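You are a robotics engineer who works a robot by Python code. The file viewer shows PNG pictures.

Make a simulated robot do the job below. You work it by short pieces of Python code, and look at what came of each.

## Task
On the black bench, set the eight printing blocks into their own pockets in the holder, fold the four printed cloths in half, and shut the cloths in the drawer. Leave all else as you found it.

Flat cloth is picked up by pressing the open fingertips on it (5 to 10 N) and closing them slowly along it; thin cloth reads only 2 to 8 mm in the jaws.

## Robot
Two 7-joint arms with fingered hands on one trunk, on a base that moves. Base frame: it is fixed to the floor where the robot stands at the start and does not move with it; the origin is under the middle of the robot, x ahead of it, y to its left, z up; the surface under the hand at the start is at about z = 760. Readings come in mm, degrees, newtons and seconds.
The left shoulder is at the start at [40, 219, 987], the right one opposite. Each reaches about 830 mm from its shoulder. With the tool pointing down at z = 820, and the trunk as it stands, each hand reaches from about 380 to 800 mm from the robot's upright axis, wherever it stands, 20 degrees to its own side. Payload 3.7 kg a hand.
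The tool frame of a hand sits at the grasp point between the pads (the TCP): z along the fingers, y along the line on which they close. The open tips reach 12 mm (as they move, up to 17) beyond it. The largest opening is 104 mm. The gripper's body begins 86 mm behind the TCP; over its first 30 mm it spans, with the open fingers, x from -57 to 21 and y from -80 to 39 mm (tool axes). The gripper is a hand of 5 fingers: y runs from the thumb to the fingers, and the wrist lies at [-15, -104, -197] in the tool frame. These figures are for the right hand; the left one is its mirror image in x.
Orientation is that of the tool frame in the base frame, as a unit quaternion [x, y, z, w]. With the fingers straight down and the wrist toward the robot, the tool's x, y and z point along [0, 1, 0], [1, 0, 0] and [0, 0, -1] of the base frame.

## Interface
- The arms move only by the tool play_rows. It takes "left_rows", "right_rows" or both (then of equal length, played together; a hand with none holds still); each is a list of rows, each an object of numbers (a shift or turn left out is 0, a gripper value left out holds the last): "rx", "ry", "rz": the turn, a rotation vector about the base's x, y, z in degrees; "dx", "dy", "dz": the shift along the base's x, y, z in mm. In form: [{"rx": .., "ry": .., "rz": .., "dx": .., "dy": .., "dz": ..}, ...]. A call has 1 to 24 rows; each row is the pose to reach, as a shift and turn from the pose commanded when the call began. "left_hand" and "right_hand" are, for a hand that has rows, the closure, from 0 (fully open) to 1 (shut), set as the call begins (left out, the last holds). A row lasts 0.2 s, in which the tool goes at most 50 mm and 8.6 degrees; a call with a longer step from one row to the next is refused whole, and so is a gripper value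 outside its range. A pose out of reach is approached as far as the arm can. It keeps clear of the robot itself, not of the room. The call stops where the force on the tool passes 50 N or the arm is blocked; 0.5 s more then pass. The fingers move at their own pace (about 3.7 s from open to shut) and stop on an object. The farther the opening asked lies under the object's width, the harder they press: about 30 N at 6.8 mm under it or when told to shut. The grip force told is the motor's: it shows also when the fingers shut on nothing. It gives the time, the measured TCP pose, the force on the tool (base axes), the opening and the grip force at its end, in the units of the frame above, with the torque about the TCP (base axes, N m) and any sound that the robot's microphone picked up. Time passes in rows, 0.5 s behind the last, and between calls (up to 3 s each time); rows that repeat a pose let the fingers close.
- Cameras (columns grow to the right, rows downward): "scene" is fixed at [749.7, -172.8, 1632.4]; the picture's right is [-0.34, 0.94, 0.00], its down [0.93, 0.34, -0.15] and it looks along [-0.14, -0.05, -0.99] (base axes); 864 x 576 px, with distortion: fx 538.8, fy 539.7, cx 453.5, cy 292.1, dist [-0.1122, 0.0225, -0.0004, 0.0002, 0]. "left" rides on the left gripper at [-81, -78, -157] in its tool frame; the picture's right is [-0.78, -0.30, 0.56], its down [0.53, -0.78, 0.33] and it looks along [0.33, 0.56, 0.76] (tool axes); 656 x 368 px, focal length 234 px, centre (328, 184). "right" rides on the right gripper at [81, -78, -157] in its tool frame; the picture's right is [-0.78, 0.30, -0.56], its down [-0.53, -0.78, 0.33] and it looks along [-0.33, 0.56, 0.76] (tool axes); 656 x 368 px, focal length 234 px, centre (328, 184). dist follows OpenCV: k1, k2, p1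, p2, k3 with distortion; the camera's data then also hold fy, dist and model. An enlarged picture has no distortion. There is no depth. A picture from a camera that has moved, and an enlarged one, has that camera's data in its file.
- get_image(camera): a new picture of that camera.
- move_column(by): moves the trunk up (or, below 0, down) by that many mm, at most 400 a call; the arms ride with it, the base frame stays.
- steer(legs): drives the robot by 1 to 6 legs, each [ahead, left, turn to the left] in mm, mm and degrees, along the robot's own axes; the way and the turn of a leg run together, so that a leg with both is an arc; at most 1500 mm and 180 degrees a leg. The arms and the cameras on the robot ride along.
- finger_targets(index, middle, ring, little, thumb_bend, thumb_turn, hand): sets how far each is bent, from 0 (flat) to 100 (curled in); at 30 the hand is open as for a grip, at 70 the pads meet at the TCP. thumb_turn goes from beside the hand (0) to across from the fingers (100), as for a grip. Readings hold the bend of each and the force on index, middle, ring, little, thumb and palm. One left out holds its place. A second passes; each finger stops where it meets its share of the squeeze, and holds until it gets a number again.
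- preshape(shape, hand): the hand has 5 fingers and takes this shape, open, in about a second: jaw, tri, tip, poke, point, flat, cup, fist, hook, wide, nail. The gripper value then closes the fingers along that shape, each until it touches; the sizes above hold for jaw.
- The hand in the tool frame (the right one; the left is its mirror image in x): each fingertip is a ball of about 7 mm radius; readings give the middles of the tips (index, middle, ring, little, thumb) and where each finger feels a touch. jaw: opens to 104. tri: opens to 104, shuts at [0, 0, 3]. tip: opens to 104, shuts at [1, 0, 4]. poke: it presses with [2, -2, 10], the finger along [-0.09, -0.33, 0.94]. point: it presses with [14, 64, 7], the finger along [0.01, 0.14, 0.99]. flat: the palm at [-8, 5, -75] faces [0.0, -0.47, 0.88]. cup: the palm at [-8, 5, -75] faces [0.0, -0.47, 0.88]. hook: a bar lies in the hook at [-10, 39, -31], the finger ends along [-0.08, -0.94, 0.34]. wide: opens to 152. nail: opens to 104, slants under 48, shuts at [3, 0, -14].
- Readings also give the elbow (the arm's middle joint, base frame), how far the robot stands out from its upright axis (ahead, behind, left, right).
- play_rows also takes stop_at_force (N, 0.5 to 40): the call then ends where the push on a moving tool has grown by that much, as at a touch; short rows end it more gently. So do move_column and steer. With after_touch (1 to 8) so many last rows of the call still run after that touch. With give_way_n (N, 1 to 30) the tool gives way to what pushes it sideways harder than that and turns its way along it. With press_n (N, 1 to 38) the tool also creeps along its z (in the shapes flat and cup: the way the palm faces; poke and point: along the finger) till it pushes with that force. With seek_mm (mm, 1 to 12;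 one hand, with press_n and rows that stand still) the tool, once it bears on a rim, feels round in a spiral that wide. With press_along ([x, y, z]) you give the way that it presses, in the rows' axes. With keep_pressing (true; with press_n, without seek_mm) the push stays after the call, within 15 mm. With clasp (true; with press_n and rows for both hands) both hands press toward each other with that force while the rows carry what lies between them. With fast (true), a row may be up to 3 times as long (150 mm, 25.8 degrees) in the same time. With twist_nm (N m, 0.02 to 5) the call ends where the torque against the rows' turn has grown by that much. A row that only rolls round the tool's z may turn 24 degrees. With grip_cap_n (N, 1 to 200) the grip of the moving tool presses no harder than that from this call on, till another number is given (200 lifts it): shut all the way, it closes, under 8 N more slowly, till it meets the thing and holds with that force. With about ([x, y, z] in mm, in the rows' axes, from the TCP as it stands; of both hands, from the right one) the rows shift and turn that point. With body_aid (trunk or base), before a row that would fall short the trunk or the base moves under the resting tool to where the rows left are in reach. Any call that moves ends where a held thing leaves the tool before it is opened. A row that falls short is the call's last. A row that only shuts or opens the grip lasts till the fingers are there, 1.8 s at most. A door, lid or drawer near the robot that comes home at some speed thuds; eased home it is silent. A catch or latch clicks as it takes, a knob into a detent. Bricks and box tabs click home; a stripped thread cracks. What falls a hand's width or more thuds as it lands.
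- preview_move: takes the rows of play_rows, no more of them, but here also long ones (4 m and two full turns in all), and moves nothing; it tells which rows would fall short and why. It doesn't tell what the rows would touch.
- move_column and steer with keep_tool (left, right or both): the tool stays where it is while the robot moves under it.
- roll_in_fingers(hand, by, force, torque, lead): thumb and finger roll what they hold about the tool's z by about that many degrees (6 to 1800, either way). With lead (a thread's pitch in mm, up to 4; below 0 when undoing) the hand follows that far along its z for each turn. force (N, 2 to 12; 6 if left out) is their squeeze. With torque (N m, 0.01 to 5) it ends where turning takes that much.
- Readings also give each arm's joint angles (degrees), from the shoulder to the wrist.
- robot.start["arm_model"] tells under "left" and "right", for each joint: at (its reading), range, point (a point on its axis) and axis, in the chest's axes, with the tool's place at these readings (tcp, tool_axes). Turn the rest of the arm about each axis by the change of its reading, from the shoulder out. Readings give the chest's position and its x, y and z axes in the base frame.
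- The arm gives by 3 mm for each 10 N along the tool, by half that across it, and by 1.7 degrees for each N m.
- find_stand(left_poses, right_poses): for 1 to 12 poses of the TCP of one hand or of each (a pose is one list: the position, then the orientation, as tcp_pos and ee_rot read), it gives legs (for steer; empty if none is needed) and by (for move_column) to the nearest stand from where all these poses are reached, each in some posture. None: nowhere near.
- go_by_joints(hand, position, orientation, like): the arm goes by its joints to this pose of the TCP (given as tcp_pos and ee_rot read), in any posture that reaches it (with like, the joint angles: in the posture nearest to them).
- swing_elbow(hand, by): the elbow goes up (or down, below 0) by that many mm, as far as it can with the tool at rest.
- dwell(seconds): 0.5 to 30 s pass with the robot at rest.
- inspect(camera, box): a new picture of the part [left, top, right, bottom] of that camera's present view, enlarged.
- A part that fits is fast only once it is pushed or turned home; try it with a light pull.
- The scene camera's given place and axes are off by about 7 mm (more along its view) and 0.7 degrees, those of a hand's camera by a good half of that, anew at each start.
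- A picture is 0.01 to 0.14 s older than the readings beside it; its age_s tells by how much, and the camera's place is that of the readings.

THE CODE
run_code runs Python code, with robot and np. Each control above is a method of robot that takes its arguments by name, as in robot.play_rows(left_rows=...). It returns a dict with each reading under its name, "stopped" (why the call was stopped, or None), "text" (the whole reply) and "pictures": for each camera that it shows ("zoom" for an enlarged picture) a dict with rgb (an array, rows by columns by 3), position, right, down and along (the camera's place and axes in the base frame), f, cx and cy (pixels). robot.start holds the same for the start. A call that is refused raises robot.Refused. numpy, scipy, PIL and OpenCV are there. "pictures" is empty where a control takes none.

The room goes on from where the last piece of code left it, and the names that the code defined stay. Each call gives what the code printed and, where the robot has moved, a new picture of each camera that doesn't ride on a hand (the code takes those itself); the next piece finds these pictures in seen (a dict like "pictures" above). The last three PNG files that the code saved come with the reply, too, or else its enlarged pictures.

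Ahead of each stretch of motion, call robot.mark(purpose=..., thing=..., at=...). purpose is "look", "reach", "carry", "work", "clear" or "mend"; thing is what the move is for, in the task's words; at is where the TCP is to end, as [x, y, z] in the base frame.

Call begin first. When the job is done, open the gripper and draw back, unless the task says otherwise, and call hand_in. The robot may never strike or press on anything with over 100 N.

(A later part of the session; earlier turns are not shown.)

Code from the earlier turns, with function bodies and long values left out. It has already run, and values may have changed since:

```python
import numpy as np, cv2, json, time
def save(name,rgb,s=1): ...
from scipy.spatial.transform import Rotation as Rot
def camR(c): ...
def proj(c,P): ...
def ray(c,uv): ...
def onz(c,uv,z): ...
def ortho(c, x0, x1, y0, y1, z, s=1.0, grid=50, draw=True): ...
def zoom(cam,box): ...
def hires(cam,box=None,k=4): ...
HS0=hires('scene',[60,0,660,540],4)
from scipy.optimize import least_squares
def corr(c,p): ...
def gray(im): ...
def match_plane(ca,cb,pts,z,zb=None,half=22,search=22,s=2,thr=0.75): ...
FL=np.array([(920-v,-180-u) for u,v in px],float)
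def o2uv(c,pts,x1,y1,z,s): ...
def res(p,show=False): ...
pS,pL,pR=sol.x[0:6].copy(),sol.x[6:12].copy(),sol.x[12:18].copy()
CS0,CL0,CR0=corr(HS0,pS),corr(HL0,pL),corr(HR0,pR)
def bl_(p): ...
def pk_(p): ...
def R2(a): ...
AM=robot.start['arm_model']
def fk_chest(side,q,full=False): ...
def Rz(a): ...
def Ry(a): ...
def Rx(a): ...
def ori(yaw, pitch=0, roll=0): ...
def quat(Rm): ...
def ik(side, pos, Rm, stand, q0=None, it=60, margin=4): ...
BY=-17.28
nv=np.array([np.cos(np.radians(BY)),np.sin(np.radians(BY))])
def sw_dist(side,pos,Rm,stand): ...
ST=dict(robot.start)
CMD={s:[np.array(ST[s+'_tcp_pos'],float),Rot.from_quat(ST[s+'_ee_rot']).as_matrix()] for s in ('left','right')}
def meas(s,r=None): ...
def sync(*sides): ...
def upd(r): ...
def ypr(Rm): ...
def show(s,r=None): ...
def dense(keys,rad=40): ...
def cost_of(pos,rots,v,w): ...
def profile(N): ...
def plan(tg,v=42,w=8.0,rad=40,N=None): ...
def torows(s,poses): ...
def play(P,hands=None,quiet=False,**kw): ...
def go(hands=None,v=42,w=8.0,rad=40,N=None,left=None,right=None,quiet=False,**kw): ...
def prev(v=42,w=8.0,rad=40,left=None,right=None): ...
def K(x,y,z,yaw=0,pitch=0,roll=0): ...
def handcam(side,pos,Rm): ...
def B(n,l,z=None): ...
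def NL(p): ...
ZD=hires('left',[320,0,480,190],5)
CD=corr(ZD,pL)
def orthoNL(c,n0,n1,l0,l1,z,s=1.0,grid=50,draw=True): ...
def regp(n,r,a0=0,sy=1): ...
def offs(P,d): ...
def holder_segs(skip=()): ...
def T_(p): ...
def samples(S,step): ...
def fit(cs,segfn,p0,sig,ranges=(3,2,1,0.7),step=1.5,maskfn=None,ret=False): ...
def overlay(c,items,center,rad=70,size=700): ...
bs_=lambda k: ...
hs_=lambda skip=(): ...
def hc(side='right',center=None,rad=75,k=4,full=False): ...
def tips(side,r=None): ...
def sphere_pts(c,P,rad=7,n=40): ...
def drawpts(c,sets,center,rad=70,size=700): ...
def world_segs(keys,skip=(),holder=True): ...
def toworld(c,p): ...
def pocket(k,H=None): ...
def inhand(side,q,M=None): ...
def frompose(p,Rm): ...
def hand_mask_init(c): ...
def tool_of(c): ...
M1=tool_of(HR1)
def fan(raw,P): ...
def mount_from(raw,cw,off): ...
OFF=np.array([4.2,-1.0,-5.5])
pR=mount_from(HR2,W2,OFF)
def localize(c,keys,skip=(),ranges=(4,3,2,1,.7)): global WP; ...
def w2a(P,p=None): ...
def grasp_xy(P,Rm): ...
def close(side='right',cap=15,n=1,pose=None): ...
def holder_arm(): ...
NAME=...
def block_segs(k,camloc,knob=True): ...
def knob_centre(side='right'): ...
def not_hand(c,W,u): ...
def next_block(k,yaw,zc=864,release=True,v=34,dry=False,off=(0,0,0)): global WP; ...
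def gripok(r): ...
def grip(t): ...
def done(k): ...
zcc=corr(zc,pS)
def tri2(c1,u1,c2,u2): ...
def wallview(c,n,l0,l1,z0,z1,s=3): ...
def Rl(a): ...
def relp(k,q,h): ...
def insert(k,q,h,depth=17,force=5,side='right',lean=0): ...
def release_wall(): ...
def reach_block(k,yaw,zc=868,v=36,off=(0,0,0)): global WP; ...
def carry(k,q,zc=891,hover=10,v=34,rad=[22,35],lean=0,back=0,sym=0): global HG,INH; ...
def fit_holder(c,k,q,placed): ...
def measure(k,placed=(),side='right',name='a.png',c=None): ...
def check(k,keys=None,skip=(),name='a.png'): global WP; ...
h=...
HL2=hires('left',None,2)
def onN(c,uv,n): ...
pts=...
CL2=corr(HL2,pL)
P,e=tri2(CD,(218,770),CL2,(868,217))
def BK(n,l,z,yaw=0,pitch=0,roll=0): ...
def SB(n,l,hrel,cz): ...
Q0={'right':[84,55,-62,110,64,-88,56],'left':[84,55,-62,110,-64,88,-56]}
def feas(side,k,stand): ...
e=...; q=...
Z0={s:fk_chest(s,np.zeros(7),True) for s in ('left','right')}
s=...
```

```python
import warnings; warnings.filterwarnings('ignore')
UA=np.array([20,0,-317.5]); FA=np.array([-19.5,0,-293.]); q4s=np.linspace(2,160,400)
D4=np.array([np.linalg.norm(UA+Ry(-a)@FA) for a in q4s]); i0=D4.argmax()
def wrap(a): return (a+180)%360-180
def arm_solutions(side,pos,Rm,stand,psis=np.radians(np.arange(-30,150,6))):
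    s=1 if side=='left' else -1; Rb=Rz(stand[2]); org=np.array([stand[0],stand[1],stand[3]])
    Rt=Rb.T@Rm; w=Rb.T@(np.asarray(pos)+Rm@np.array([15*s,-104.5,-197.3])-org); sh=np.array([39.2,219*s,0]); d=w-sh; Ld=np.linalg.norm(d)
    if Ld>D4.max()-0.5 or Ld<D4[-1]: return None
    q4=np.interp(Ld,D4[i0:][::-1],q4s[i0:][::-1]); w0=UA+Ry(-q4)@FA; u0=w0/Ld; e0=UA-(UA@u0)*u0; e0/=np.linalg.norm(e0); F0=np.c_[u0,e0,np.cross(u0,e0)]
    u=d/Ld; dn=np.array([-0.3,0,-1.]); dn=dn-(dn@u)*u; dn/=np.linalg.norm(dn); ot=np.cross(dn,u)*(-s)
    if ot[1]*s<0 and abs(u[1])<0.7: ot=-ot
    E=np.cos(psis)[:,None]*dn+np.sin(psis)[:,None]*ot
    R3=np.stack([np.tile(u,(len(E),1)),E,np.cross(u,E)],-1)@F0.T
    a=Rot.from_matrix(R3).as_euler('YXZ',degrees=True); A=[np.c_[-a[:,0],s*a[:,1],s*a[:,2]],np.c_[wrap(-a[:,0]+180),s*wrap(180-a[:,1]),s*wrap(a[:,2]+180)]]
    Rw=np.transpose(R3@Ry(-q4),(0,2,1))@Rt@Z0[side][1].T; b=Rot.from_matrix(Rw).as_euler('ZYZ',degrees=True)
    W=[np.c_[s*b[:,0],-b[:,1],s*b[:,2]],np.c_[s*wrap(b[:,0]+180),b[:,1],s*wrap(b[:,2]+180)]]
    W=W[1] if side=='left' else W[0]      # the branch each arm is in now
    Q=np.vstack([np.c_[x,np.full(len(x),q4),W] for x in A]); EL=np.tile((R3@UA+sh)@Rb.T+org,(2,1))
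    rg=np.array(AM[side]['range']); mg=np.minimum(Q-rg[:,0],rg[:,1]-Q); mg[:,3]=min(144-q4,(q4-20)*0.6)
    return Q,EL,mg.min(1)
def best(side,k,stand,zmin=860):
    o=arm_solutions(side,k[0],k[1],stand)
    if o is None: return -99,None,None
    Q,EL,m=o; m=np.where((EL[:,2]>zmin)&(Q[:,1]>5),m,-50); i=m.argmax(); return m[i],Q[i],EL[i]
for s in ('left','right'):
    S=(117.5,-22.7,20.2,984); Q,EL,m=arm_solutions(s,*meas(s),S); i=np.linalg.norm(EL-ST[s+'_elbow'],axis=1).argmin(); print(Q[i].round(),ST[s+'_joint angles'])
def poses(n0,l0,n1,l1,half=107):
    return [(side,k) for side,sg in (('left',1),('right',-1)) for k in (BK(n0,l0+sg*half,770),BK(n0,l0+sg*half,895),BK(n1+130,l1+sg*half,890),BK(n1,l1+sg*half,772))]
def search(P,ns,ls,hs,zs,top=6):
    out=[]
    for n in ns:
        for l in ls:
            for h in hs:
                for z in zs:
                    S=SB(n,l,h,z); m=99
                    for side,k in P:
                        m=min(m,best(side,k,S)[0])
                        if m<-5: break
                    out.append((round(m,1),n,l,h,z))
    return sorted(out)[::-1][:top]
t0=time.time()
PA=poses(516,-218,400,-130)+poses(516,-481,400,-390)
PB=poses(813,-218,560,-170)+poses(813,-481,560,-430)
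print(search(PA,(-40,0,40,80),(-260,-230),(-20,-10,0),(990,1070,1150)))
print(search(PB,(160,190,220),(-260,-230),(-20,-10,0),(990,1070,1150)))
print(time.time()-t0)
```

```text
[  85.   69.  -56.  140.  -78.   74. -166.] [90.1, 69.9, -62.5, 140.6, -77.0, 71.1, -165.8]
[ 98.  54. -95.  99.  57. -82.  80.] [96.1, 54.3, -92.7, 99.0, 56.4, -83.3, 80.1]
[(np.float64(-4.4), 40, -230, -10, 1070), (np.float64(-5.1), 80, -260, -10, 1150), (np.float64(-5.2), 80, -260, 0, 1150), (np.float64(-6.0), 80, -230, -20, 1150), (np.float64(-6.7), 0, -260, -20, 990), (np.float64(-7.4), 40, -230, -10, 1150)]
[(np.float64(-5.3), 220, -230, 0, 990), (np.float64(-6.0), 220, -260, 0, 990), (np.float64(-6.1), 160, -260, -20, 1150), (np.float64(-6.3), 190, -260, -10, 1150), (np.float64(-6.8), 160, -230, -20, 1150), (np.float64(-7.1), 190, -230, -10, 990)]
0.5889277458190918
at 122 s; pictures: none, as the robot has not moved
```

```python
def report(P,st):
    S=SB(*st); print('stand',st)
    for side,k in P:
        m,q,el=best(side,k,S); print('  ',side[0],NL(k[0]).round(),k[0][2],'m',round(m),None if q is None else q.round().astype(int).tolist(),None if el is None else np.r_[NL(el),el[2]].round().astype(int).tolist())
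report(PA,(40,-230,-10,1070)); report(PB,(190,-250,-10,1100))
```

```text
stand (40, -230, -10, 1070)
   l [ 516. -111.] 770.0 m 20 [80, 54, -100, 124, -143, 76, -89] [356, 185, 1032]
   l [ 516. -111.] 895.0 m 16 [74, 53, -67, 128, -128, 97, -104] [355, 184, 1022]
   l [530. -23.] 890.0 m 17 [45, 60, -32, 127, -130, 96, -125] [292, 222, 964]
   l [400. -23.] 772.0 m -4 [-10, 52, -8, 148, -159, 92, -126] [146, 225, 870]
   r [ 516. -325.] 770.0 m 38 [78, 24, -96, 106, 40, -74, 81] [309, -612, 1008]
   r [ 516. -325.] 895.0 m 35 [96, 25, -92, 109, 59, -79, 78] [312, -616, 1099]
   r [ 530. -237.] 890.0 m 32 [93, 9, -90, 97, 56, -83, 81] [347, -535, 1085]
   r [ 400. -237.] 772.0 m 24 [85, 8, -107, 120, 41, -88, 109] [346, -533, 1037]
   l [ 516. -374.] 770.0 m 21 [73, 5, -90, 90, -143, 92, -85] [418, -66, 980]
   l [ 516. -374.] 895.0 m 23 [97, 5, -94, 93, -120, 92, -82] [429, -66, 1108]
   l [ 530. -283.] 890.0 m 37 [109, 19, -109, 107, -113, 78, -78] [418, 15, 1166]
   l [ 400. -283.] 772.0 m 20 [91, 12, -112, 124, -132, 94, -52] [435, -28, 1065]
   r [ 516. -588.] 770.0 m 41 [35, 47, -33, 103, 44, -72, 23] [143, -699, 897]
   r [ 516. -588.] 895.0 m 38 [72, 60, -63, 106, 64, -72, 34] [162, -743, 1025]
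   r [ 530. -497.] 890.0 m 36 [78, 48, -71, 108, 58, -77, 48] [219, -713, 1029]
   r [ 400. -497.] 772.0 m 11 [19, 47, -29, 133, 31, -85, 40] [87, -691, 865]
stand (190, -250, -10, 1100)
   l [ 813. -111.] 770.0 m 32 [90, 42, -115, 89, -130, 50, -101] [544, 114, 1091]
   l [ 813. -111.] 895.0 m 44 [96, 47, -100, 94, -120, 66, -115] [530, 136, 1121]
   l [690. -63.] 890.0 m 19 [43, 56, -35, 125, -137, 95, -125] [450, 186, 973]
   l [560. -63.] 772.0 m 0 [3, 59, -31, 144, -163, 86, -113] [338, 218, 931]
   r [ 813. -325.] 770.0 m -30 [-94, 177, 69, 59, 62, -47, 65] [503, -524, 1069]
   r [ 813. -325.] 895.0 m 27 [79, 6, -73, 66, 47, -74, 48] [497, -539, 1048]
   r [ 690. -277.] 890.0 m 35 [91, 12, -93, 97, 54, -79, 80] [493, -570, 1102]
   r [ 560. -277.] 772.0 m 25 [78, 13, -106, 119, 34, -87, 103] [482, -579, 1028]
   l [ 813. -374.] 770.0 m -33 [-98, 180, 74, 55, -126, 62, -99] [573, -113, 1053]
   l [ 813. -374.] 895.0 m -29 [-91, 176, 91, 62, -127, 77, -108] [580, -95, 1093]
   l [ 690. -323.] 890.0 m 37 [105, 15, -110, 102, -116, 77, -77] [575, -28, 1175]
   l [ 560. -323.] 772.0 m 27 [92, 7, -118, 117, -133, 87, -49] [583, -77, 1099]
   r [ 813. -588.] 770.0 m 24 [48, 6, -4, 59, 14, -70, -11] [427, -549, 902]
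   r [ 813. -588.] 895.0 m 27 [58, 7, -4, 66, 14, -87, -8] [456, -559, 948]
   r [ 690. -537.] 890.0 m 39 [68, 48, -63, 105, 54, -75, 42] [361, -730, 1024]
   r [ 560. -537.] 772.0 m 16 [11, 43, -22, 128, 29, -81, 31] [217, -691, 871]
at 122 s; pictures: none, as the robot has not moved
```

```python
def best(side,k,stand,zmin=860):
    o=arm_solutions(side,k[0],k[1],stand)
    if o is None: return -99,None,None
    Q,EL,m=o; n=len(m)//2; Q,EL,m=Q[:n],EL[:n],m[:n]; m=np.where(EL[:,2]>zmin,m,-50); i=m.argmax(); return float(m[i]),Q[i],EL[i]
PA=poses(516,-218,410,-218)+poses(516,-481,410,-470)
PB=poses(813,-218,570,-218)+poses(813,-481,570,-470)
def dposes(l,n1=215,half=107): return [(side,k) for side,sg in (('left',1),('right',-1)) for k in (BK(300,l+sg*half,890),BK(290,l+sg*half,770),BK(n1,l+sg*half,660))]
PD=dposes(-100)+dposes(-355)+[(side,k) for side,sg in (('left',1),('right',-1)) for n in (400,560) for l in (-218,-470) for k in (BK(n,l+sg*107,770),BK(n-20,l+sg*107,895))]
print(search(PA,(-60,-30,0,30,60),(-260,-230),(-20,-10,0),(990,1050,1110),8))
print(search(PB,(160,180,200),(-260,-230),(-20,-10,0),(990,1050,1110),8))
print(search(PD,(-150,-120,-90,-60,-30),(-260,-230),(-20,-10,0),(930,990,1050,1110),8))
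```

```text
[(17.8, -30, -260, 0, 1050), (17.1, -60, -230, -10, 1050), (17.0, -60, -230, -10, 1110), (17.0, -60, -260, 0, 1050), (16.4, -30, -260, 0, 1110), (16.3, -60, -260, 0, 990), (15.9, -60, -260, -10, 1050), (15.6, -30, -260, 0, 990)]
[(9.2, 200, -260, 0, 1110), (8.7, 160, -260, -10, 1110), (7.7, 180, -260, 0, 1050), (7.3, 180, -230, -10, 1110), (7.3, 160, -230, -10, 1110), (5.8, 180, -260, -10, 1110), (5.4, 160, -230, -10, 1050), (5.3, 180, -260, 0, 990)]
[(-1.0, -90, -260, -10, 1110), (-2.0, -60, -260, 0, 1110), (-2.3, -120, -260, -10, 990), (-2.6, -90, -230, -10, 1110), (-3.0, -120, -260, -10, 1110), (-3.2, -120, -260, -10, 1050), (-3.4, -90, -230, 0, 990), (-3.7, -90, -260, 0, 990)]
at 122 s; pictures: none, as the robot has not moved
```

```python
def leg_to(n,l,hrel):
    x,y,hd=ST['robot x, y, heading']; d=B(n,l)-np.array([x,y]); tn=BY+hrel-hd; a=np.radians(tn)/2
    v=R2(-(hd+tn/2))@d/(np.sinc(a/np.pi)); return [round(float(v[0]),1),round(float(v[1]),1),round(float(tn),1)]
def where():
    x,y,hd=ST['robot x, y, heading']; print('base',NL([x,y]).round(),round(hd-BY,1),'chest z',ST['chest position'][2],'out',ST['stands out'])
    for s in ('left','right'):
        p,Rm=meas(s); print(s,'nlz',np.r_[NL(p),p[2]].round(1),'ypr',(ypr(Rm)-[BY,0,0]).round(1),'F',np.r_[NL(ST[s+'_wrist_force']),ST[s+'_wrist_force'][2]].round(1),'w',ST[s+'_grip_width'],'gf',ST[s+'_gripper_force'],'ff',ST[s+'_finger forces'],'q',np.round(ST[s+'_joint angles']).astype(int).tolist(),'el',np.r_[NL(ST[s+'_elbow']),ST[s+'_elbow'][2]].round())
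    if ST.get('stopped'): print('STOPPED',ST['stopped'])
p,R0_=CMD['right']
robot.mark(purpose='clear',thing=NAME['rect'],at=(p+[0,0,115]).round(1).tolist())
play({'right':[(p,R0_)]},hands={'right':0.55},quiet=True)
r=upd(robot.move_column(by=115)); sync(); where()
lg=leg_to(-25,-250,-4); print(lg)
robot.mark(purpose='reach',thing='blue printed cloth',at=B(516,-588,770).round(1).tolist())
r=upd(robot.steer(legs=[lg])); sync(); where(); print(r['text'][-300:])
HS3=corr(hires('scene',[310,260,560,530],4),pS)
save('a.png',orthoNL(HS3,610,990,-50,170,795,3,draw=False))
```

```text
base [118.  13.] 37.5 chest z 1100.6 out [620.0, 380.0, 580.0, 540.0]
left nlz [ 266.   315.8 1004.2] ypr [-22.7  -0.    0. ] F [ 0.3 -0.1  0. ] w 103.7 gf 0.1 ff [0.1, 0.0, 0.0, 0.0, 0.0, 0.0] q [90, 70, -63, 141, -77, 71, -166] el [ -60.  520. 1110.]
right nlz [760.1 101.8 933.2] ypr [3.9 1.2 0.8] F [-0.  -0.2  0. ] w 47.7 gf 0.0 ff [0.0, 0.0, 0.1, 0.0, 0.1, 0.1] q [96, 54, -93, 99, 56, -83, 80] el [ 591. -212. 1122.]
[-217.4, -215.8, -41.5]
base [ -31. -248.] -4.2 chest z 1100.4 out [620.0, 380.0, 580.0, 540.0]
left nlz [ 280.7 -123.  1005.1] ypr [-64.5   0.    0.1] F [ 0.1 -0.3  0. ] w 103.7 gf 0.0 ff [0.0, 0.0, 0.1, 0.0, 0.0, 0.0] q [90, 70, -62, 141, -77, 71, -166] el [ 175.  247. 1110.]
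right nlz [ 507.1 -611.1  934.1] ypr [-37.8   1.4   0.7] F [-0.1  0.1 -0.4] w 47.7 gf 0.0 ff [0.0, 0.1, 0.0, 0.0, 0.1, 0.0] q [96, 54, -93, 100, 56, -83, 81] el [ 173. -733. 1122.]

right_elbow: [-52.0, -751.0, 1121.9]
trunk travel left (down, up): [-338.0, 133.0]
robot x, y, heading: [-103.6, -227.7, -21.5]
stands out: [620.0, 380.0, 580.0, 540.0]
chest position: [-101.8, -230.6, 1100.4]
chest axes: [[0.9292, -0.3697, -0.001], [0.3697, 0.9292, 0.0006], [0.0007, -0.0009, 1.0]]
at 129 s; pictures: scene, a.png
```

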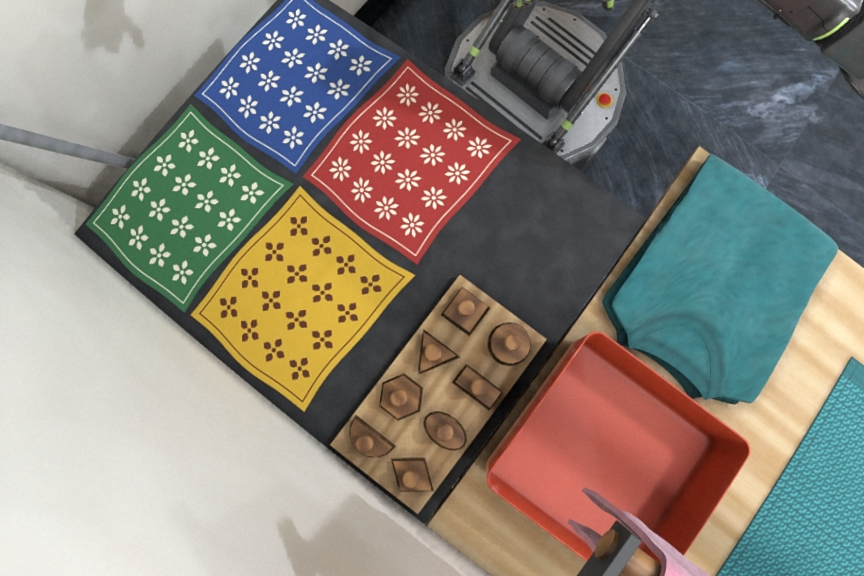

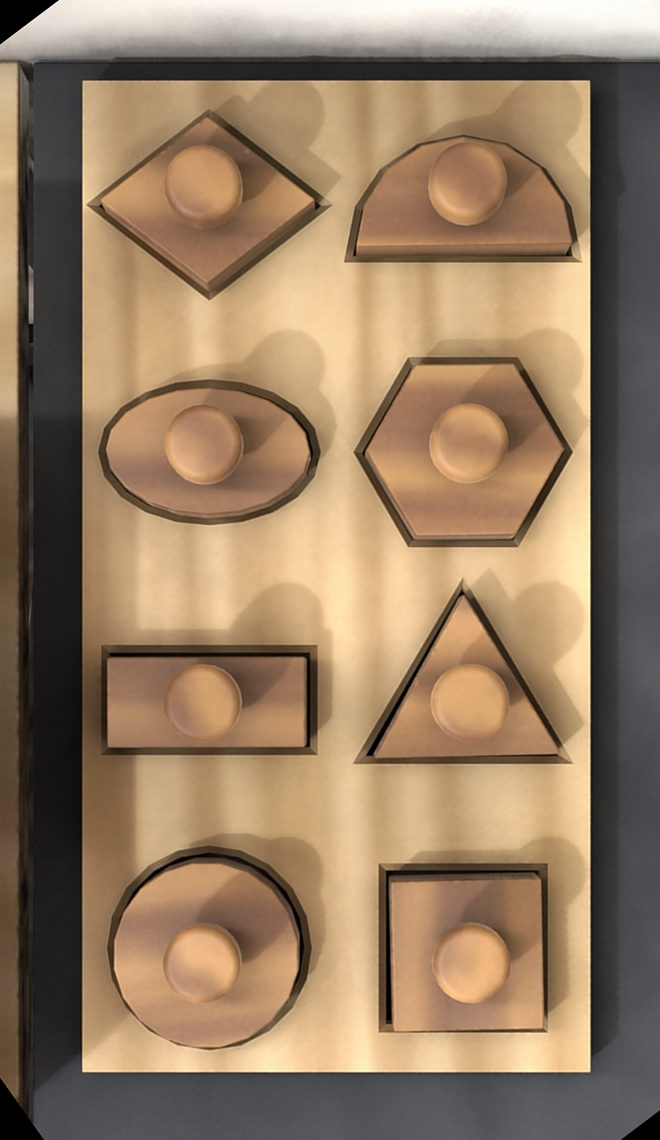

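```python
HL3=hires('left',None,3); HR6=hires('right',None,2)
save('a.png',(HL3['rgb']/255.)**0.8*255,0.7); save('b.png',(HR6['rgb']/255.)**0.8*255)
print(NL(HL3['position']),NL(HR6['position']))
```

```text
[172.92227169 -87.58822954] [ 490.19770143 -498.49049491]
at 129 s; pictures: a.png, b.png
```

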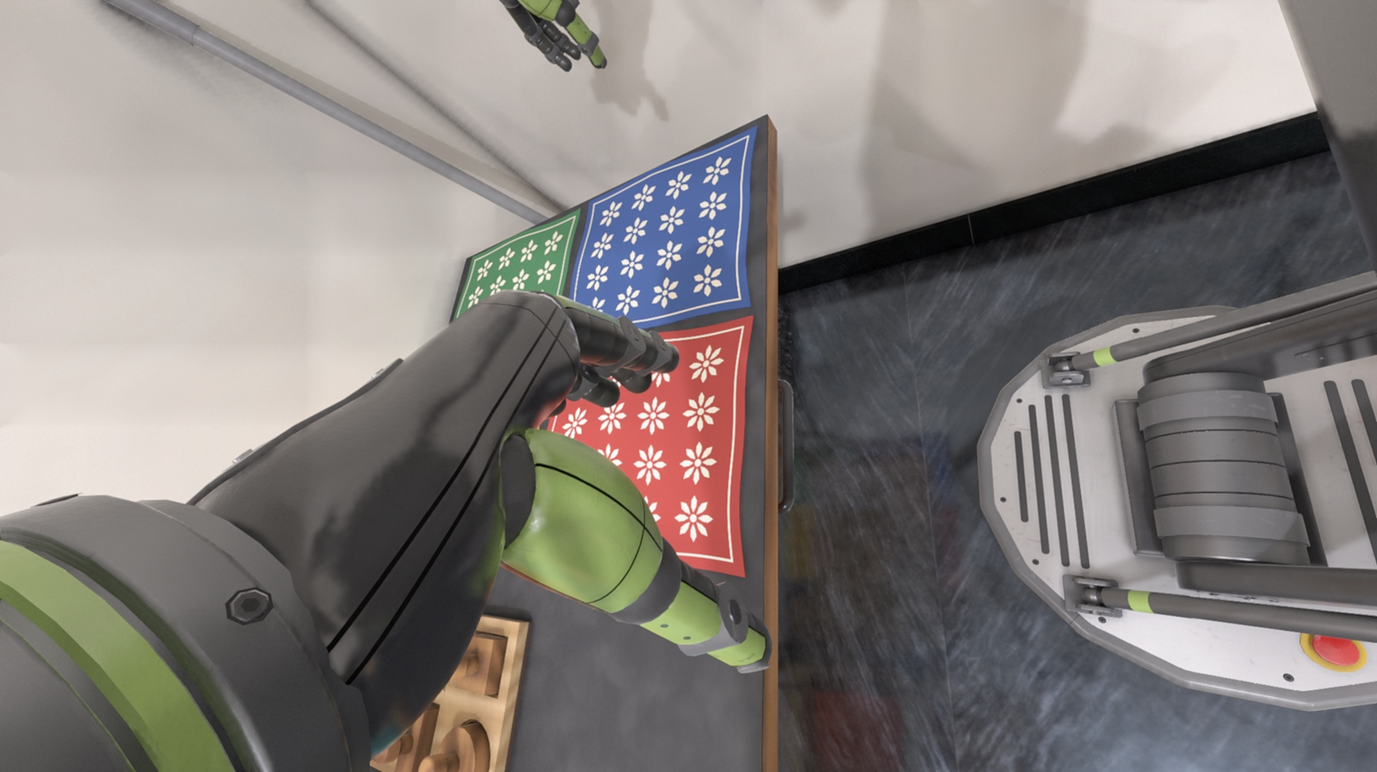

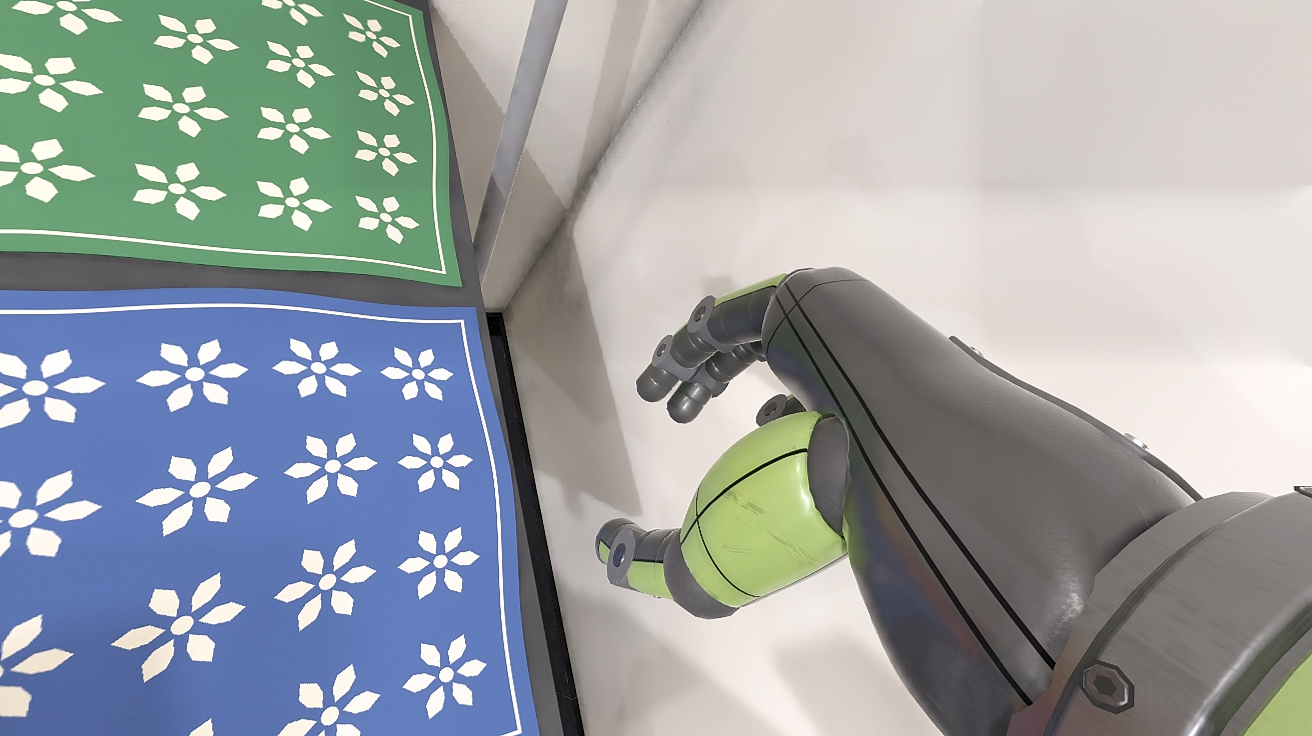

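```python
FLW=np.array([onz(CS0,proj(HS0,[[x,y,761]]),765)[0][:2] for x,y in FL])   # flower centres, world
def loc_cloth(c,pts=None,zguess=760,ref=None,search=14,verbose=True):
    ref=ref or CS0
    m=match_plane(ref,c,FLW if pts is None else pts,765,zguess,search=search,thr=0.88); m=[x for x in m if x[4]<0.9995]
    Wp=np.array([[x[0],x[1],765] for x in m]); U=np.array([x[6] for x in m]); cen=Wp.mean(0)
    def rs(p):
        A=(Wp-cen)@T_(p).T+cen+p[:3]; sc=c['f']/((A-c['position'])@c['along'])
        return np.r_[((proj(c,A)-U)/sc[:,None]).ravel()/0.4,p[:3]/8,p[3:]/0.6]
    s=least_squares(rs,np.array([0,0,zguess-765,0,0,0.]),loss='cauchy'); p=s.x
    if verbose: print(len(m),'flowers at',NL(cen).round(),'world->arm n,l,z',np.r_[NL(p[:2]),p[2]].round(1),p[3:].round(2),'med res',np.median(np.abs(s.fun[:-6])).round(2))
    return p,cen
CR6=corr(HR6,pR); CL3=corr(HL3,pL)
pr_,_=loc_cloth(CR6); pl_,_=loc_cloth(CL3,zguess=764)
ZHd=corr(hires('left',[350,160,400,260],6),pL); save('a.png',(ZHd['rgb']/255.)**0.6*255)
TPL=tips('left'); ZF=hires('left',[270,130,390,340],5)
def fan(raw,P): return [(corr(raw,[0,0,a,0,0,0]),sphere_pts(raw,P,7.5),col) for a,col in ((-6,(255,255,0)),(0,(255,0,0)),(6,(0,255,0)),(12,(0,200,255)))]
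save('b.png',(np.hstack([drawpts(ZF,fan(ZF,TPL[0])+fan(ZF,TPL[1]),TPL[0],22,500),drawpts(ZF,fan(ZF,TPL[4]),TPL[4],22,500)])/255.)**0.7*255)
print(NL(onz(CR6,[(487,330),(570,730)],0)).round(),NL(onz(CL3,np.array([(785,293),(1325,150)])/0.7,0)).round())
```

```text
20 flowers at [ 667. -516.] world->arm n,l,z [ 5.7 -2.4 -3.4] [-0.16 -0.29 -0.09] med res 0.11
27 flowers at [ 586. -443.] world->arm n,l,z [ 3.2  3.3 -2. ] [-0.07  0.12 -0.24] med res 0.11
[[ 991. -879.]
 [  97. -895.]] [[ 661. -862.]
 [-370. -861.]]
at 129 s; pictures: a.png, b.png
```

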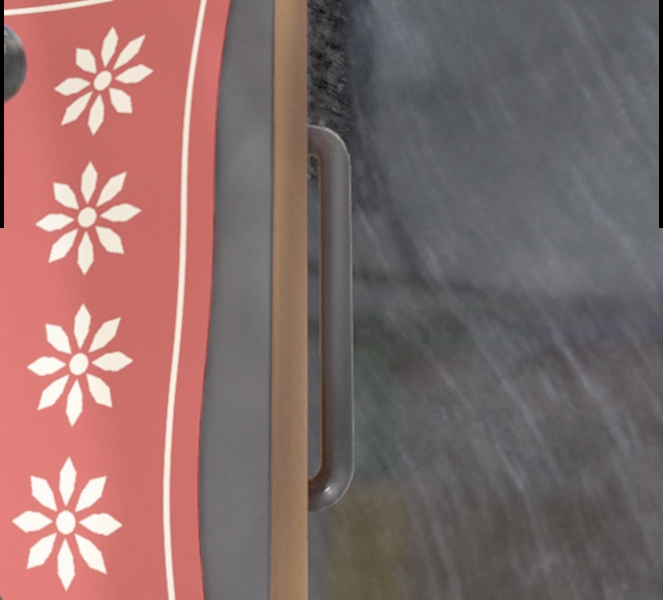

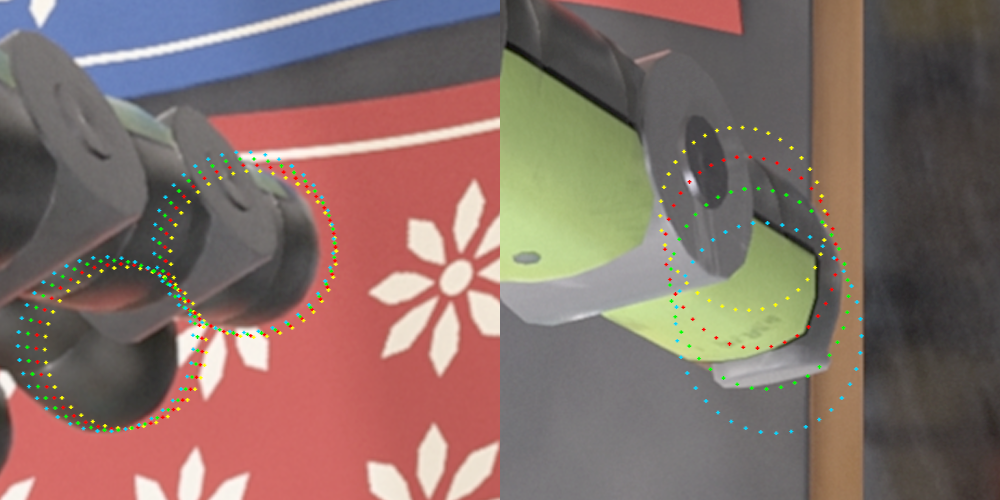

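```python
pL0=pL.copy(); pL[2]=3.0
CDh=corr(ZD,pL); ZHd2=corr(hires('left',[350,160,400,260],6),pL)
for a,b in (((410,260),(333,492)),((520,8),(335,142))):
    P,e=tri2(CDh,a,ZHd2,b); print('handle elbow',NL(P).round(1),P[2].round(1),round(e,1))
def cloth_mask(im,col):
    hsv=cv2.cvtColor(im,cv2.COLOR_RGB2HSV); H,S_,V=hsv[...,0].astype(int),hsv[...,1],hsv[...,2]
    m=dict(red=(H<8)|(H>170),blue=(H>102)&(H<122),yellow=(H>18)&(H<32),green=(H>55)&(H<85))[col]&(S_>75)&(V>50)
    m=cv2.morphologyEx(m.astype(np.uint8),cv2.MORPH_CLOSE,np.ones((9,9),np.uint8))
    cs,_=cv2.findContours(m,cv2.RETR_EXTERNAL,cv2.CHAIN_APPROX_NONE); c=max(cs,key=cv2.contourArea); o=np.zeros_like(m); cv2.drawContours(o,[c],-1,1,-1); return o
HS4=corr(hires('scene',[60,0,540,430],3),pS); O=orthoNL(HS4,330,1000,-680,20,765,1,draw=False)
CL={}
for col in ('red','blue','yellow','green'):
    m=cloth_mask(O,col); r_,c_=np.nonzero(m); n_=1000-r_; l_=20-c_; nc=n_.mean()
    row=lambda n:(l_[np.abs(n_-n)<1].max(),l_[np.abs(n_-n)<1].min()); colm=lambda l:(n_[np.abs(l_-l)<1].min(),n_[np.abs(l_-l)<1].max())
    lc=np.mean(row(round(nc))); CL[col]=(nc,lc)
    print(col,round(nc,1),round(l_.mean(),1),'edges',[tuple(map(int,row(round(nc)+d))) for d in (-37,0,37)],'n range',[tuple(map(int,colm(round(lc)+d))) for d in (105,0,-105)])
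for half,yw in ((107,0),(105,4),(100,8),(112,0)):
    print(half,yw); prev(left=[BK(522,-485+half,850,-yw),BK(522,-485+half,770,-yw)],right=[BK(522,-487-half,850,yw),BK(522,-487-half,770,yw)])
```

```text
handle elbow [ 383.6 -156.5] 665.6 1.7
handle elbow [ 383.5 -297.4] 657.5 0.6
red 518.2 -220.5 edges [(-94, -346), (-95, -350), (-99, -350)] n range [(379, 658), (379, 663), (372, 653)]
blue 518.1 -483.7 edges [(-356, -610), (-358, -613), (-362, -613)] n range [(379, 657), (378, 663), (372, 653)]
yellow 816.3 -220.2 edges [(-93, -346), (-95, -350), (-99, -350)] n range [(677, 956), (677, 961), (670, 951)]
green 816.3 -483.0 edges [(-356, -608), (-358, -612), (-362, -612)] n range [(678, 955), (677, 961), (671, 951)]
107 0
13 rows: every row is in reach
left fingertips at the last pose, as now bent (base frame): [[439.0, -538.0, 768.0], [445.0, -522.0, 767.0], [451.0, -506.0, 771.0], [453.0, -491.0, 790.0], [329.0, -498.0, 769.0]]
right fingertips at the last pose, as now bent (base frame): [[355.0, -723.0, 766.0], [349.0, -740.0, 766.0], [308.0, -744.0, 826.0], [304.0, -755.0, 832.0], [292.0, -712.0, 767.0]]
105 4
13 rows: every row is in reach
left fingertips at the last pose, as now bent (base frame): [[437.0, -544.0, 768.0], [444.0, -528.0, 767.0], [451.0, -513.0, 771.0], [454.0, -498.0, 790.0], [330.0, -496.0, 769.0]]
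right fingertips at the last pose, as now bent (base frame): [[355.0, -718.0, 766.0], [351.0, -736.0, 766.0], [310.0, -743.0, 826.0], [307.0, -754.0, 832.0], [292.0, -713.0, 767.0]]
100 8
13 rows: every row is in reach
left fingertips at the last pose, as now bent (base frame): [[434.0, -552.0, 768.0], [442.0, -537.0, 767.0], [450.0, -522.0, 771.0], [453.0, -507.0, 790.0], [330.0, -497.0, 769.0]]
right fingertips at the last pose, as now bent (base frame): [[357.0, -711.0, 766.0], [354.0, -729.0, 766.0], [313.0, -739.0, 826.0], [310.0, -751.0, 832.0], [293.0, -710.0, 767.0]]
112 0
13 rows: every row is in reach
left fingertips at the last pose, as now bent (base frame): [[441.0, -533.0, 768.0], [447.0, -517.0, 767.0], [453.0, -501.0, 771.0], [454.0, -486.0, 790.0], [331.0, -493.0, 769.0]]
right fingertips at the last pose, as now bent (base frame): [[353.0, -727.0, 766.0], [348.0, -744.0, 766.0], [307.0, -748.0, 826.0], [302.0, -760.0, 832.0], [290.0, -717.0, 767.0]]
at 129 s; pictures: scene, 618_zoom.png, 619_zoom.png, 620_zoom.png
```

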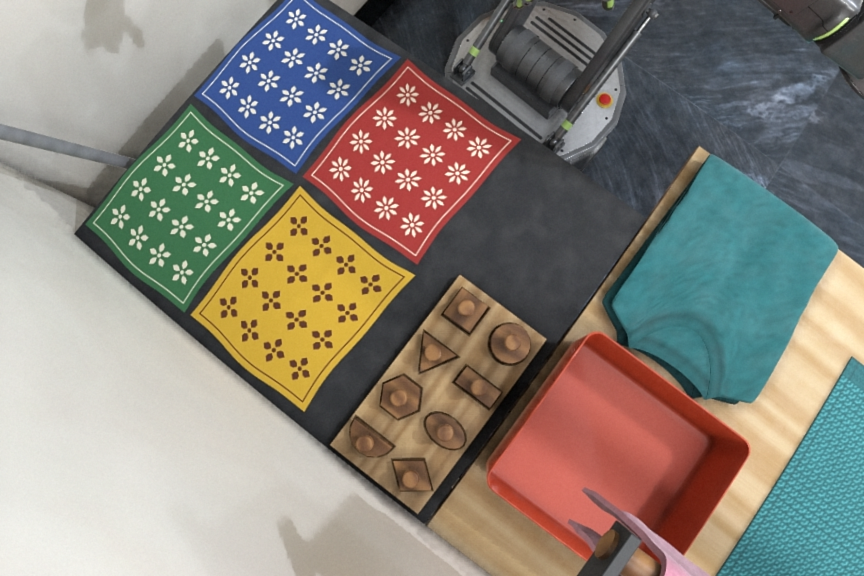

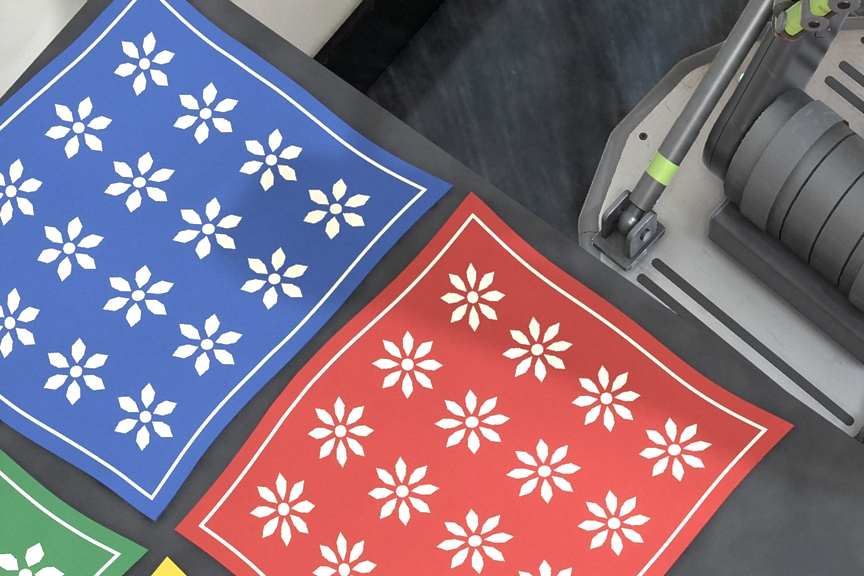

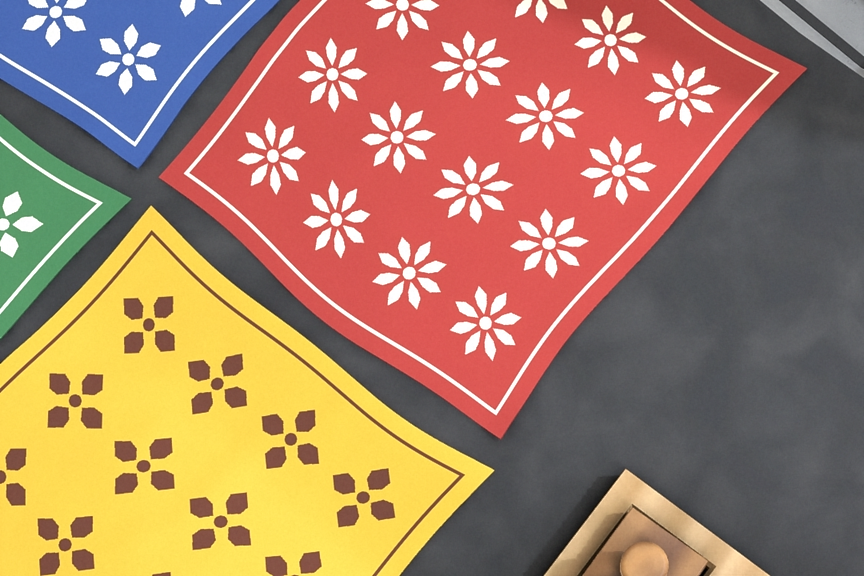

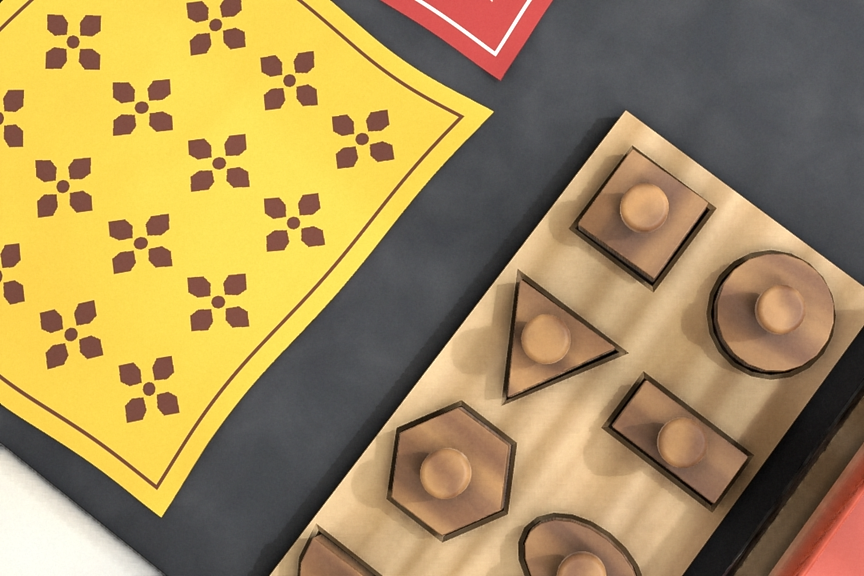

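```python
P=onz(zcc,[(288,147),(350,180),(368,205),(322,270),(262,248),(248,222)],1052)+OFF
print(((P-M1[0])@M1[1]).round(0))
```

```text
[[  80. -113. -156.]
 [ 100. -105. -156.]
 [ 106.  -98. -156.]
 [  95.  -75. -156.]
 [  77.  -79. -156.]
 [  71.  -86. -156.]]
at 129 s; pictures: none, as the robot has not moved
```

```python
HALF=104; YW=7
def pair(nl,nr,lc,z,pitch=0,half=None,yw=None,dl=(1.0,-2.4),zl=0):
    half=HALF if half is None else half; yw=YW if yw is None else yw
    return {'left':(B(nl,lc+half+dl[0],z+zl),Rl(pitch)@ori(BY-yw)),'right':(B(nr,lc-half+dl[1],z),Rl(pitch)@ori(BY+yw))}
def go2(seq,**kw): return go(left=[s['left'] for s in seq],right=[s['right'] for s in seq],quiet=True,**kw)
def prev2(seq,**kw): return 'every row is in reach' in prev(left=[s['left'] for s in seq],right=[s['right'] for s in seq],**kw)['text']
seq=[pair(524,520,-485.5,840),pair(524,520,-485.5,782)]
robot.mark(purpose='reach',thing='blue printed cloth',at=B(520,-592,771).round(1).tolist())
r=upd(robot.preshape(shape='tri',hand='left'))
go2(seq,hands={'left':0.42,'right':0.42},rad=40,v=32); where()
def look(name='a.png',k=2,s=0.55):
    global CLx,CRx
    CLx=corr(hires('left',None,k),pL); CRx=corr(hires('right',None,k),pR)
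    save(name,np.hstack([CLx['rgb'],CRx['rgb']]),s*2/k)
look()
a,_=loc_cloth(CLx); b,_=loc_cloth(CRx); print(ST['left_fingertips'],ST['right_fingertips'])
```

```text
base [ -31. -248.] -4.2 chest z 1101.4 out [640.0, 380.0, 270.0, 540.0]
left nlz [ 523.7 -380.   783.1] ypr [-7.2 -0.1 -0.1] F [ 0.1 -0.4  0.1] w 59.9 gf 0.0 ff [0.0, 0.1, 0.0, 0.0, 0.0, 0.0] q [74, 1, -90, 72, -141, 73, -104] el [ 329.  -72. 1013.]
right nlz [ 520.3 -592.   781.7] ypr [6.9 0.2 0.4] F [-0.1  0.3 -0.1] w 58.0 gf 0.1 ff [0.0, 0.0, 0.0, 0.0, 0.0, 0.1] q [80, 56, -98, 89, 64, -40, 34] el [ 162. -738. 1065.]
34 flowers at [ 707. -395.] world->arm n,l,z [ 5.8  3.1 -4.7] [-0.16  0.19 -0.1 ] med res 0.23
21 flowers at [ 656. -508.] world->arm n,l,z [ 6.2  0.5 -5.2] [ 0.02 -0.15  0.19] med res 0.14
[[-9.5, 36.8, 4.4], [8.9, 38.5, 3.7], [24.8, -7.2, -56.6], [37.3, -8.3, -62.3], [-0.3, -38.0, 3.2]] [[9.0, 36.9, 4.4], [-8.7, 36.9, 3.5], [-25.3, -7.2, -56.5], [-37.0, -7.4, -61.3], [0.0, -38.3, 2.8]]
at 134 s; pictures: scene, a.png
```

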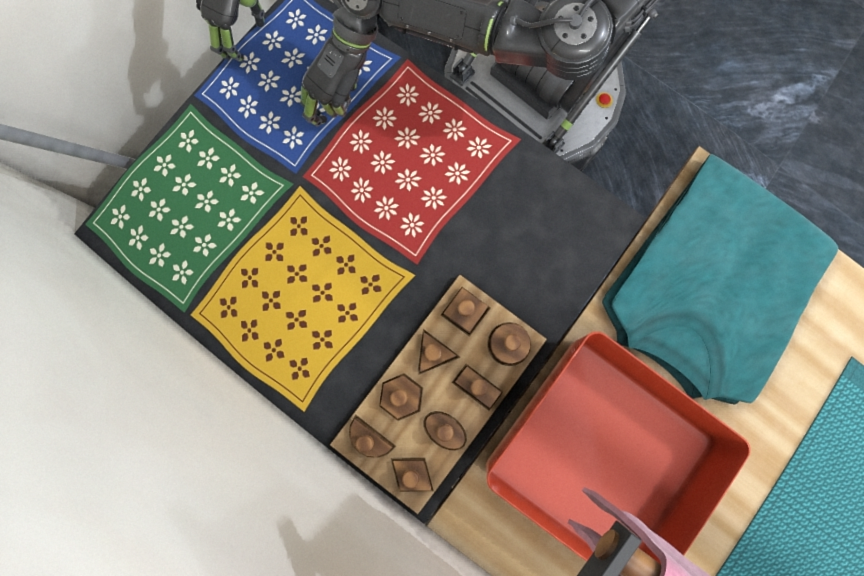

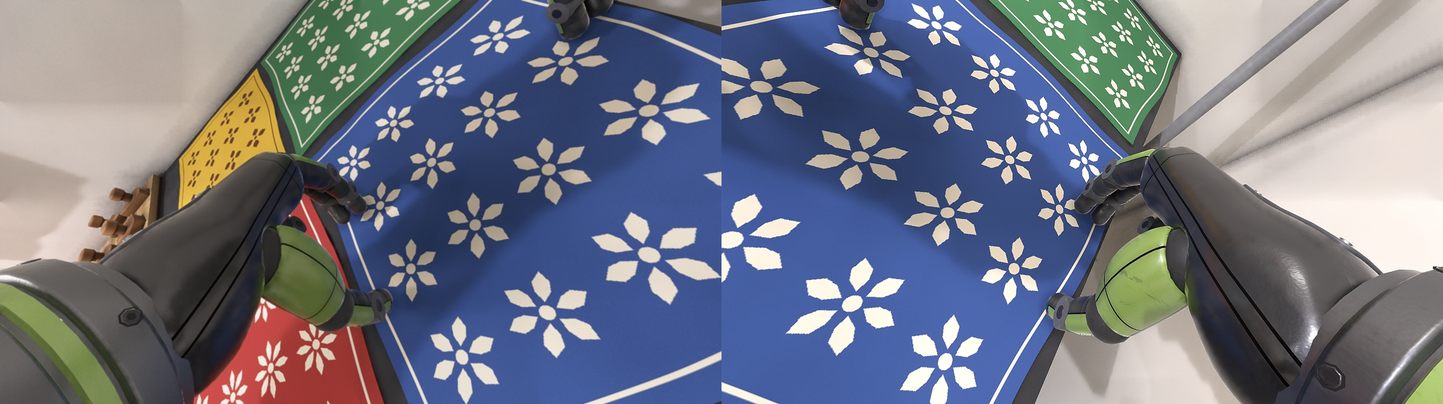

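```python
def rowsP(seq): return {s:[x[s] for x in seq] for s in ('left','right')}
DL=(3.0,0.5)
robot.mark(purpose='work',thing='blue printed cloth',at=B(520,-589,770).round(1).tolist())
seq=[pair(524,520.5,-485.5,778,dl=DL)]+[pair(524,520.5,-485.5,775,dl=DL)]*6
r=play(rowsP(seq),press_n=7,quiet=True); where(); print(r['text'][-500:]); print(r.get('left_touch'),r.get('right_touch'),r['left_fingertips'],r['right_fingertips'])
```

```text
base [ -31. -248.] -4.2 chest z 1101.5 out [640.0, 380.0, 270.0, 540.0]
left nlz [ 524.6 -378.2  774.1] ypr [-7.2  0.5 -0.1] F [ 0.3 -0.2  7.1] w 59.5 gf 0.0 ff [0.0, 0.0, 0.1, 0.0, 0.0, 0.1] q [73, 1, -90, 71, -143, 72, -104] el [ 328.  -72. 1008.]
right nlz [ 521.7 -589.9  774.2] ypr [6.9 0.2 0. ] F [-0.  -0.9  7.6] w 61.0 gf 0.1 ff [0.0, 0.0, 0.0, 0.1, 0.1, 0.1] q [79, 55, -98, 88, 63, -40, 35] el [ 165. -735. 1061.]
3, 2.8]]
right_joint angles: [78.7, 55.4, -97.7, 87.8, 62.8, -39.7, 34.7]
right_elbow: [-61.2, -751.0, 1061.0]
left joints allow a turn about the tool's z of: [50.0, -50.0]
right joints allow a turn about the tool's z of: [140.0, -10.0]
trunk travel left (down, up): [-338.0, 133.0]
robot x, y, heading: [-103.7, -227.7, -21.5]
stands out: [640.0, 380.0, 270.0, 540.0]
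chest position: [-102.4, -231.2, 1101.5]
chest axes: [[0.9292, -0.3697, -0.0007], [0.3697, 0.9292, 0.0014], [0.0002, -0.0016, 1.0]]
None None [[-9.5, 36.8, 4.4], [9.1, 36.7, 3.0], [24.8, -7.2, -56.6], [37.3, -8.3, -62.3], [-0.3, -38.0, 3.2]] [[9.0, 36.9, 4.4], [-8.7, 36.9, 3.5], [-25.3, -7.2, -56.5], [-37.0, -7.4, -61.3], [0.0, -38.3, 2.8]]
at 136 s; pictures: scene
```

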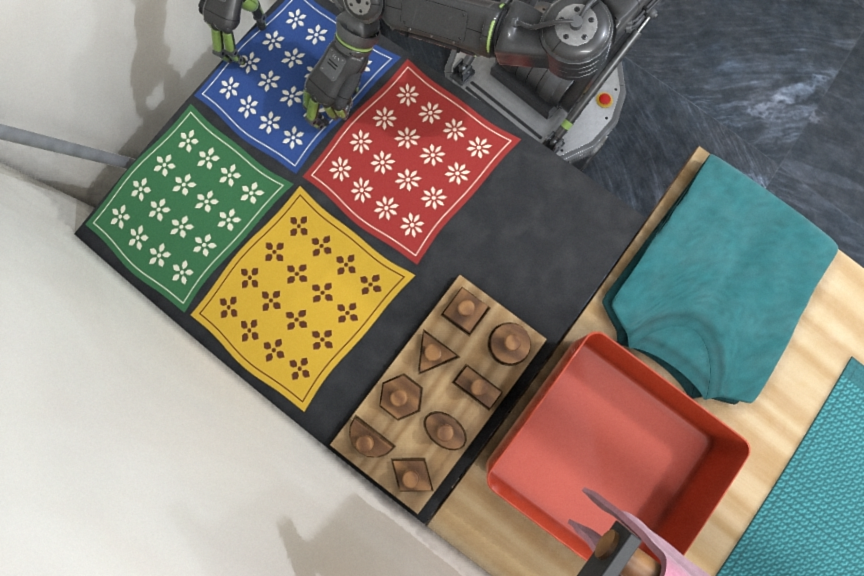

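```python
def cop():
    for s in ('left','right'):
        F=np.array(ST[s+'_wrist_force']); T=np.array(ST[s+'_wrist_torque']); c_=np.array([-T[1],T[0]])/max(F[2],0.5)*1000
        print(s,'F',F,'T',T,'centre of pressure n,l',NL(c_).round())
cop()
a=corr(hires('left',[270,150,420,330],4),pL); b=corr(hires('right',[236,150,386,330],4),pR)
save('a.png',np.hstack([a['rgb'][:700,:640],b['rgb'][:700,:640]]))
```

```text
left F [ 0.2 -0.3  7.1] T [ 0.08 -0.16  0.03] centre of pressure n,l [18. 17.]
right F [-0.3 -0.9  7.6] T [-0.04  0.02  0.02] centre of pressure n,l [-1. -6.]
at 136 s; pictures: a.png
```

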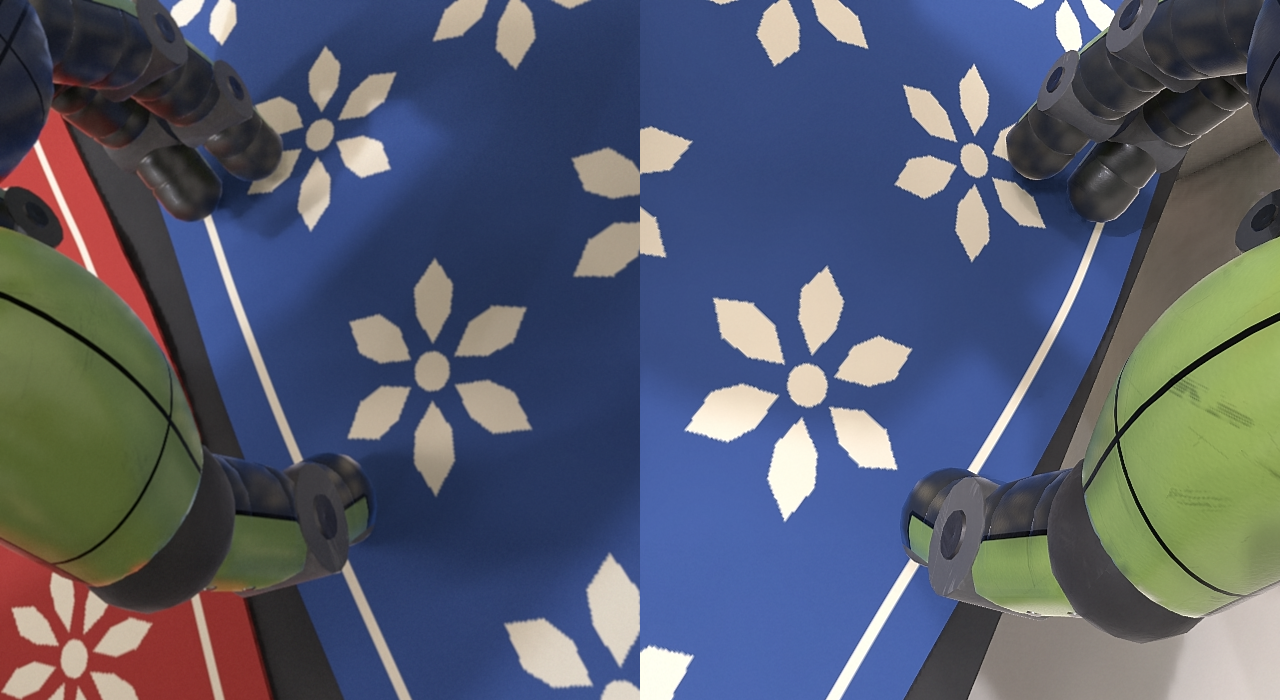

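```python
def still(n): return {s:[tuple(CMD[s])]*n for s in ('left','right')}
r=play(still(13),hands={'left':1,'right':1},press_n=7,grip_cap_n=20,quiet=True); where(); cop(); print(r['left_fingertips'],r['right_fingertips'])
look(k=3,s=0.58)
```

```text
base [ -31. -248.] -4.2 chest z 1101.4 out [620.0, 380.0, 270.0, 540.0]
left nlz [ 525.6 -376.9  773.6] ypr [-6.7  0.4 -0.1] F [1.1 1.2 5.2] w 11.8 gf 0.1 ff [0.1, 0.0, 0.1, 0.0, 0.0, 0.1] q [73, 1, -90, 71, -142, 72, -104] el [ 328.  -72. 1008.]
right nlz [ 522.5 -586.2  772.9] ypr [7.  0.5 0.4] F [ 0.  -1.4  2.3] w 2.3 gf 20.2 ff [0.2, 0.0, 0.0, 0.1, 0.0, 0.0] q [78, 55, -97, 88, 62, -39, 36] el [ 166. -735. 1060.]
STOPPED stopped in row 1 (left hand): the held thing left the tool; the commanded pose is now the measured one
left F [1.4 0.8 5.2] T [ 0.   -0.02  0.  ] centre of pressure n,l [4. 1.]
right F [-0.4 -1.3  2.3] T [ 0.02 -0.02  0.01] centre of pressure n,l [ 6. 11.]
[[-8.1, 10.5, 4.6], [8.7, 20.4, 3.0], [24.8, -7.2, -56.6], [35.9, -8.8, -61.7], [-0.3, -8.4, 1.5]] [[8.2, -1.1, 3.3], [-8.9, 2.4, -0.4], [-24.1, -4.2, -66.7], [-36.8, -6.2, -70.0], [-1.4, -4.7, -0.1]]
at 139 s; pictures: scene, a.png
```

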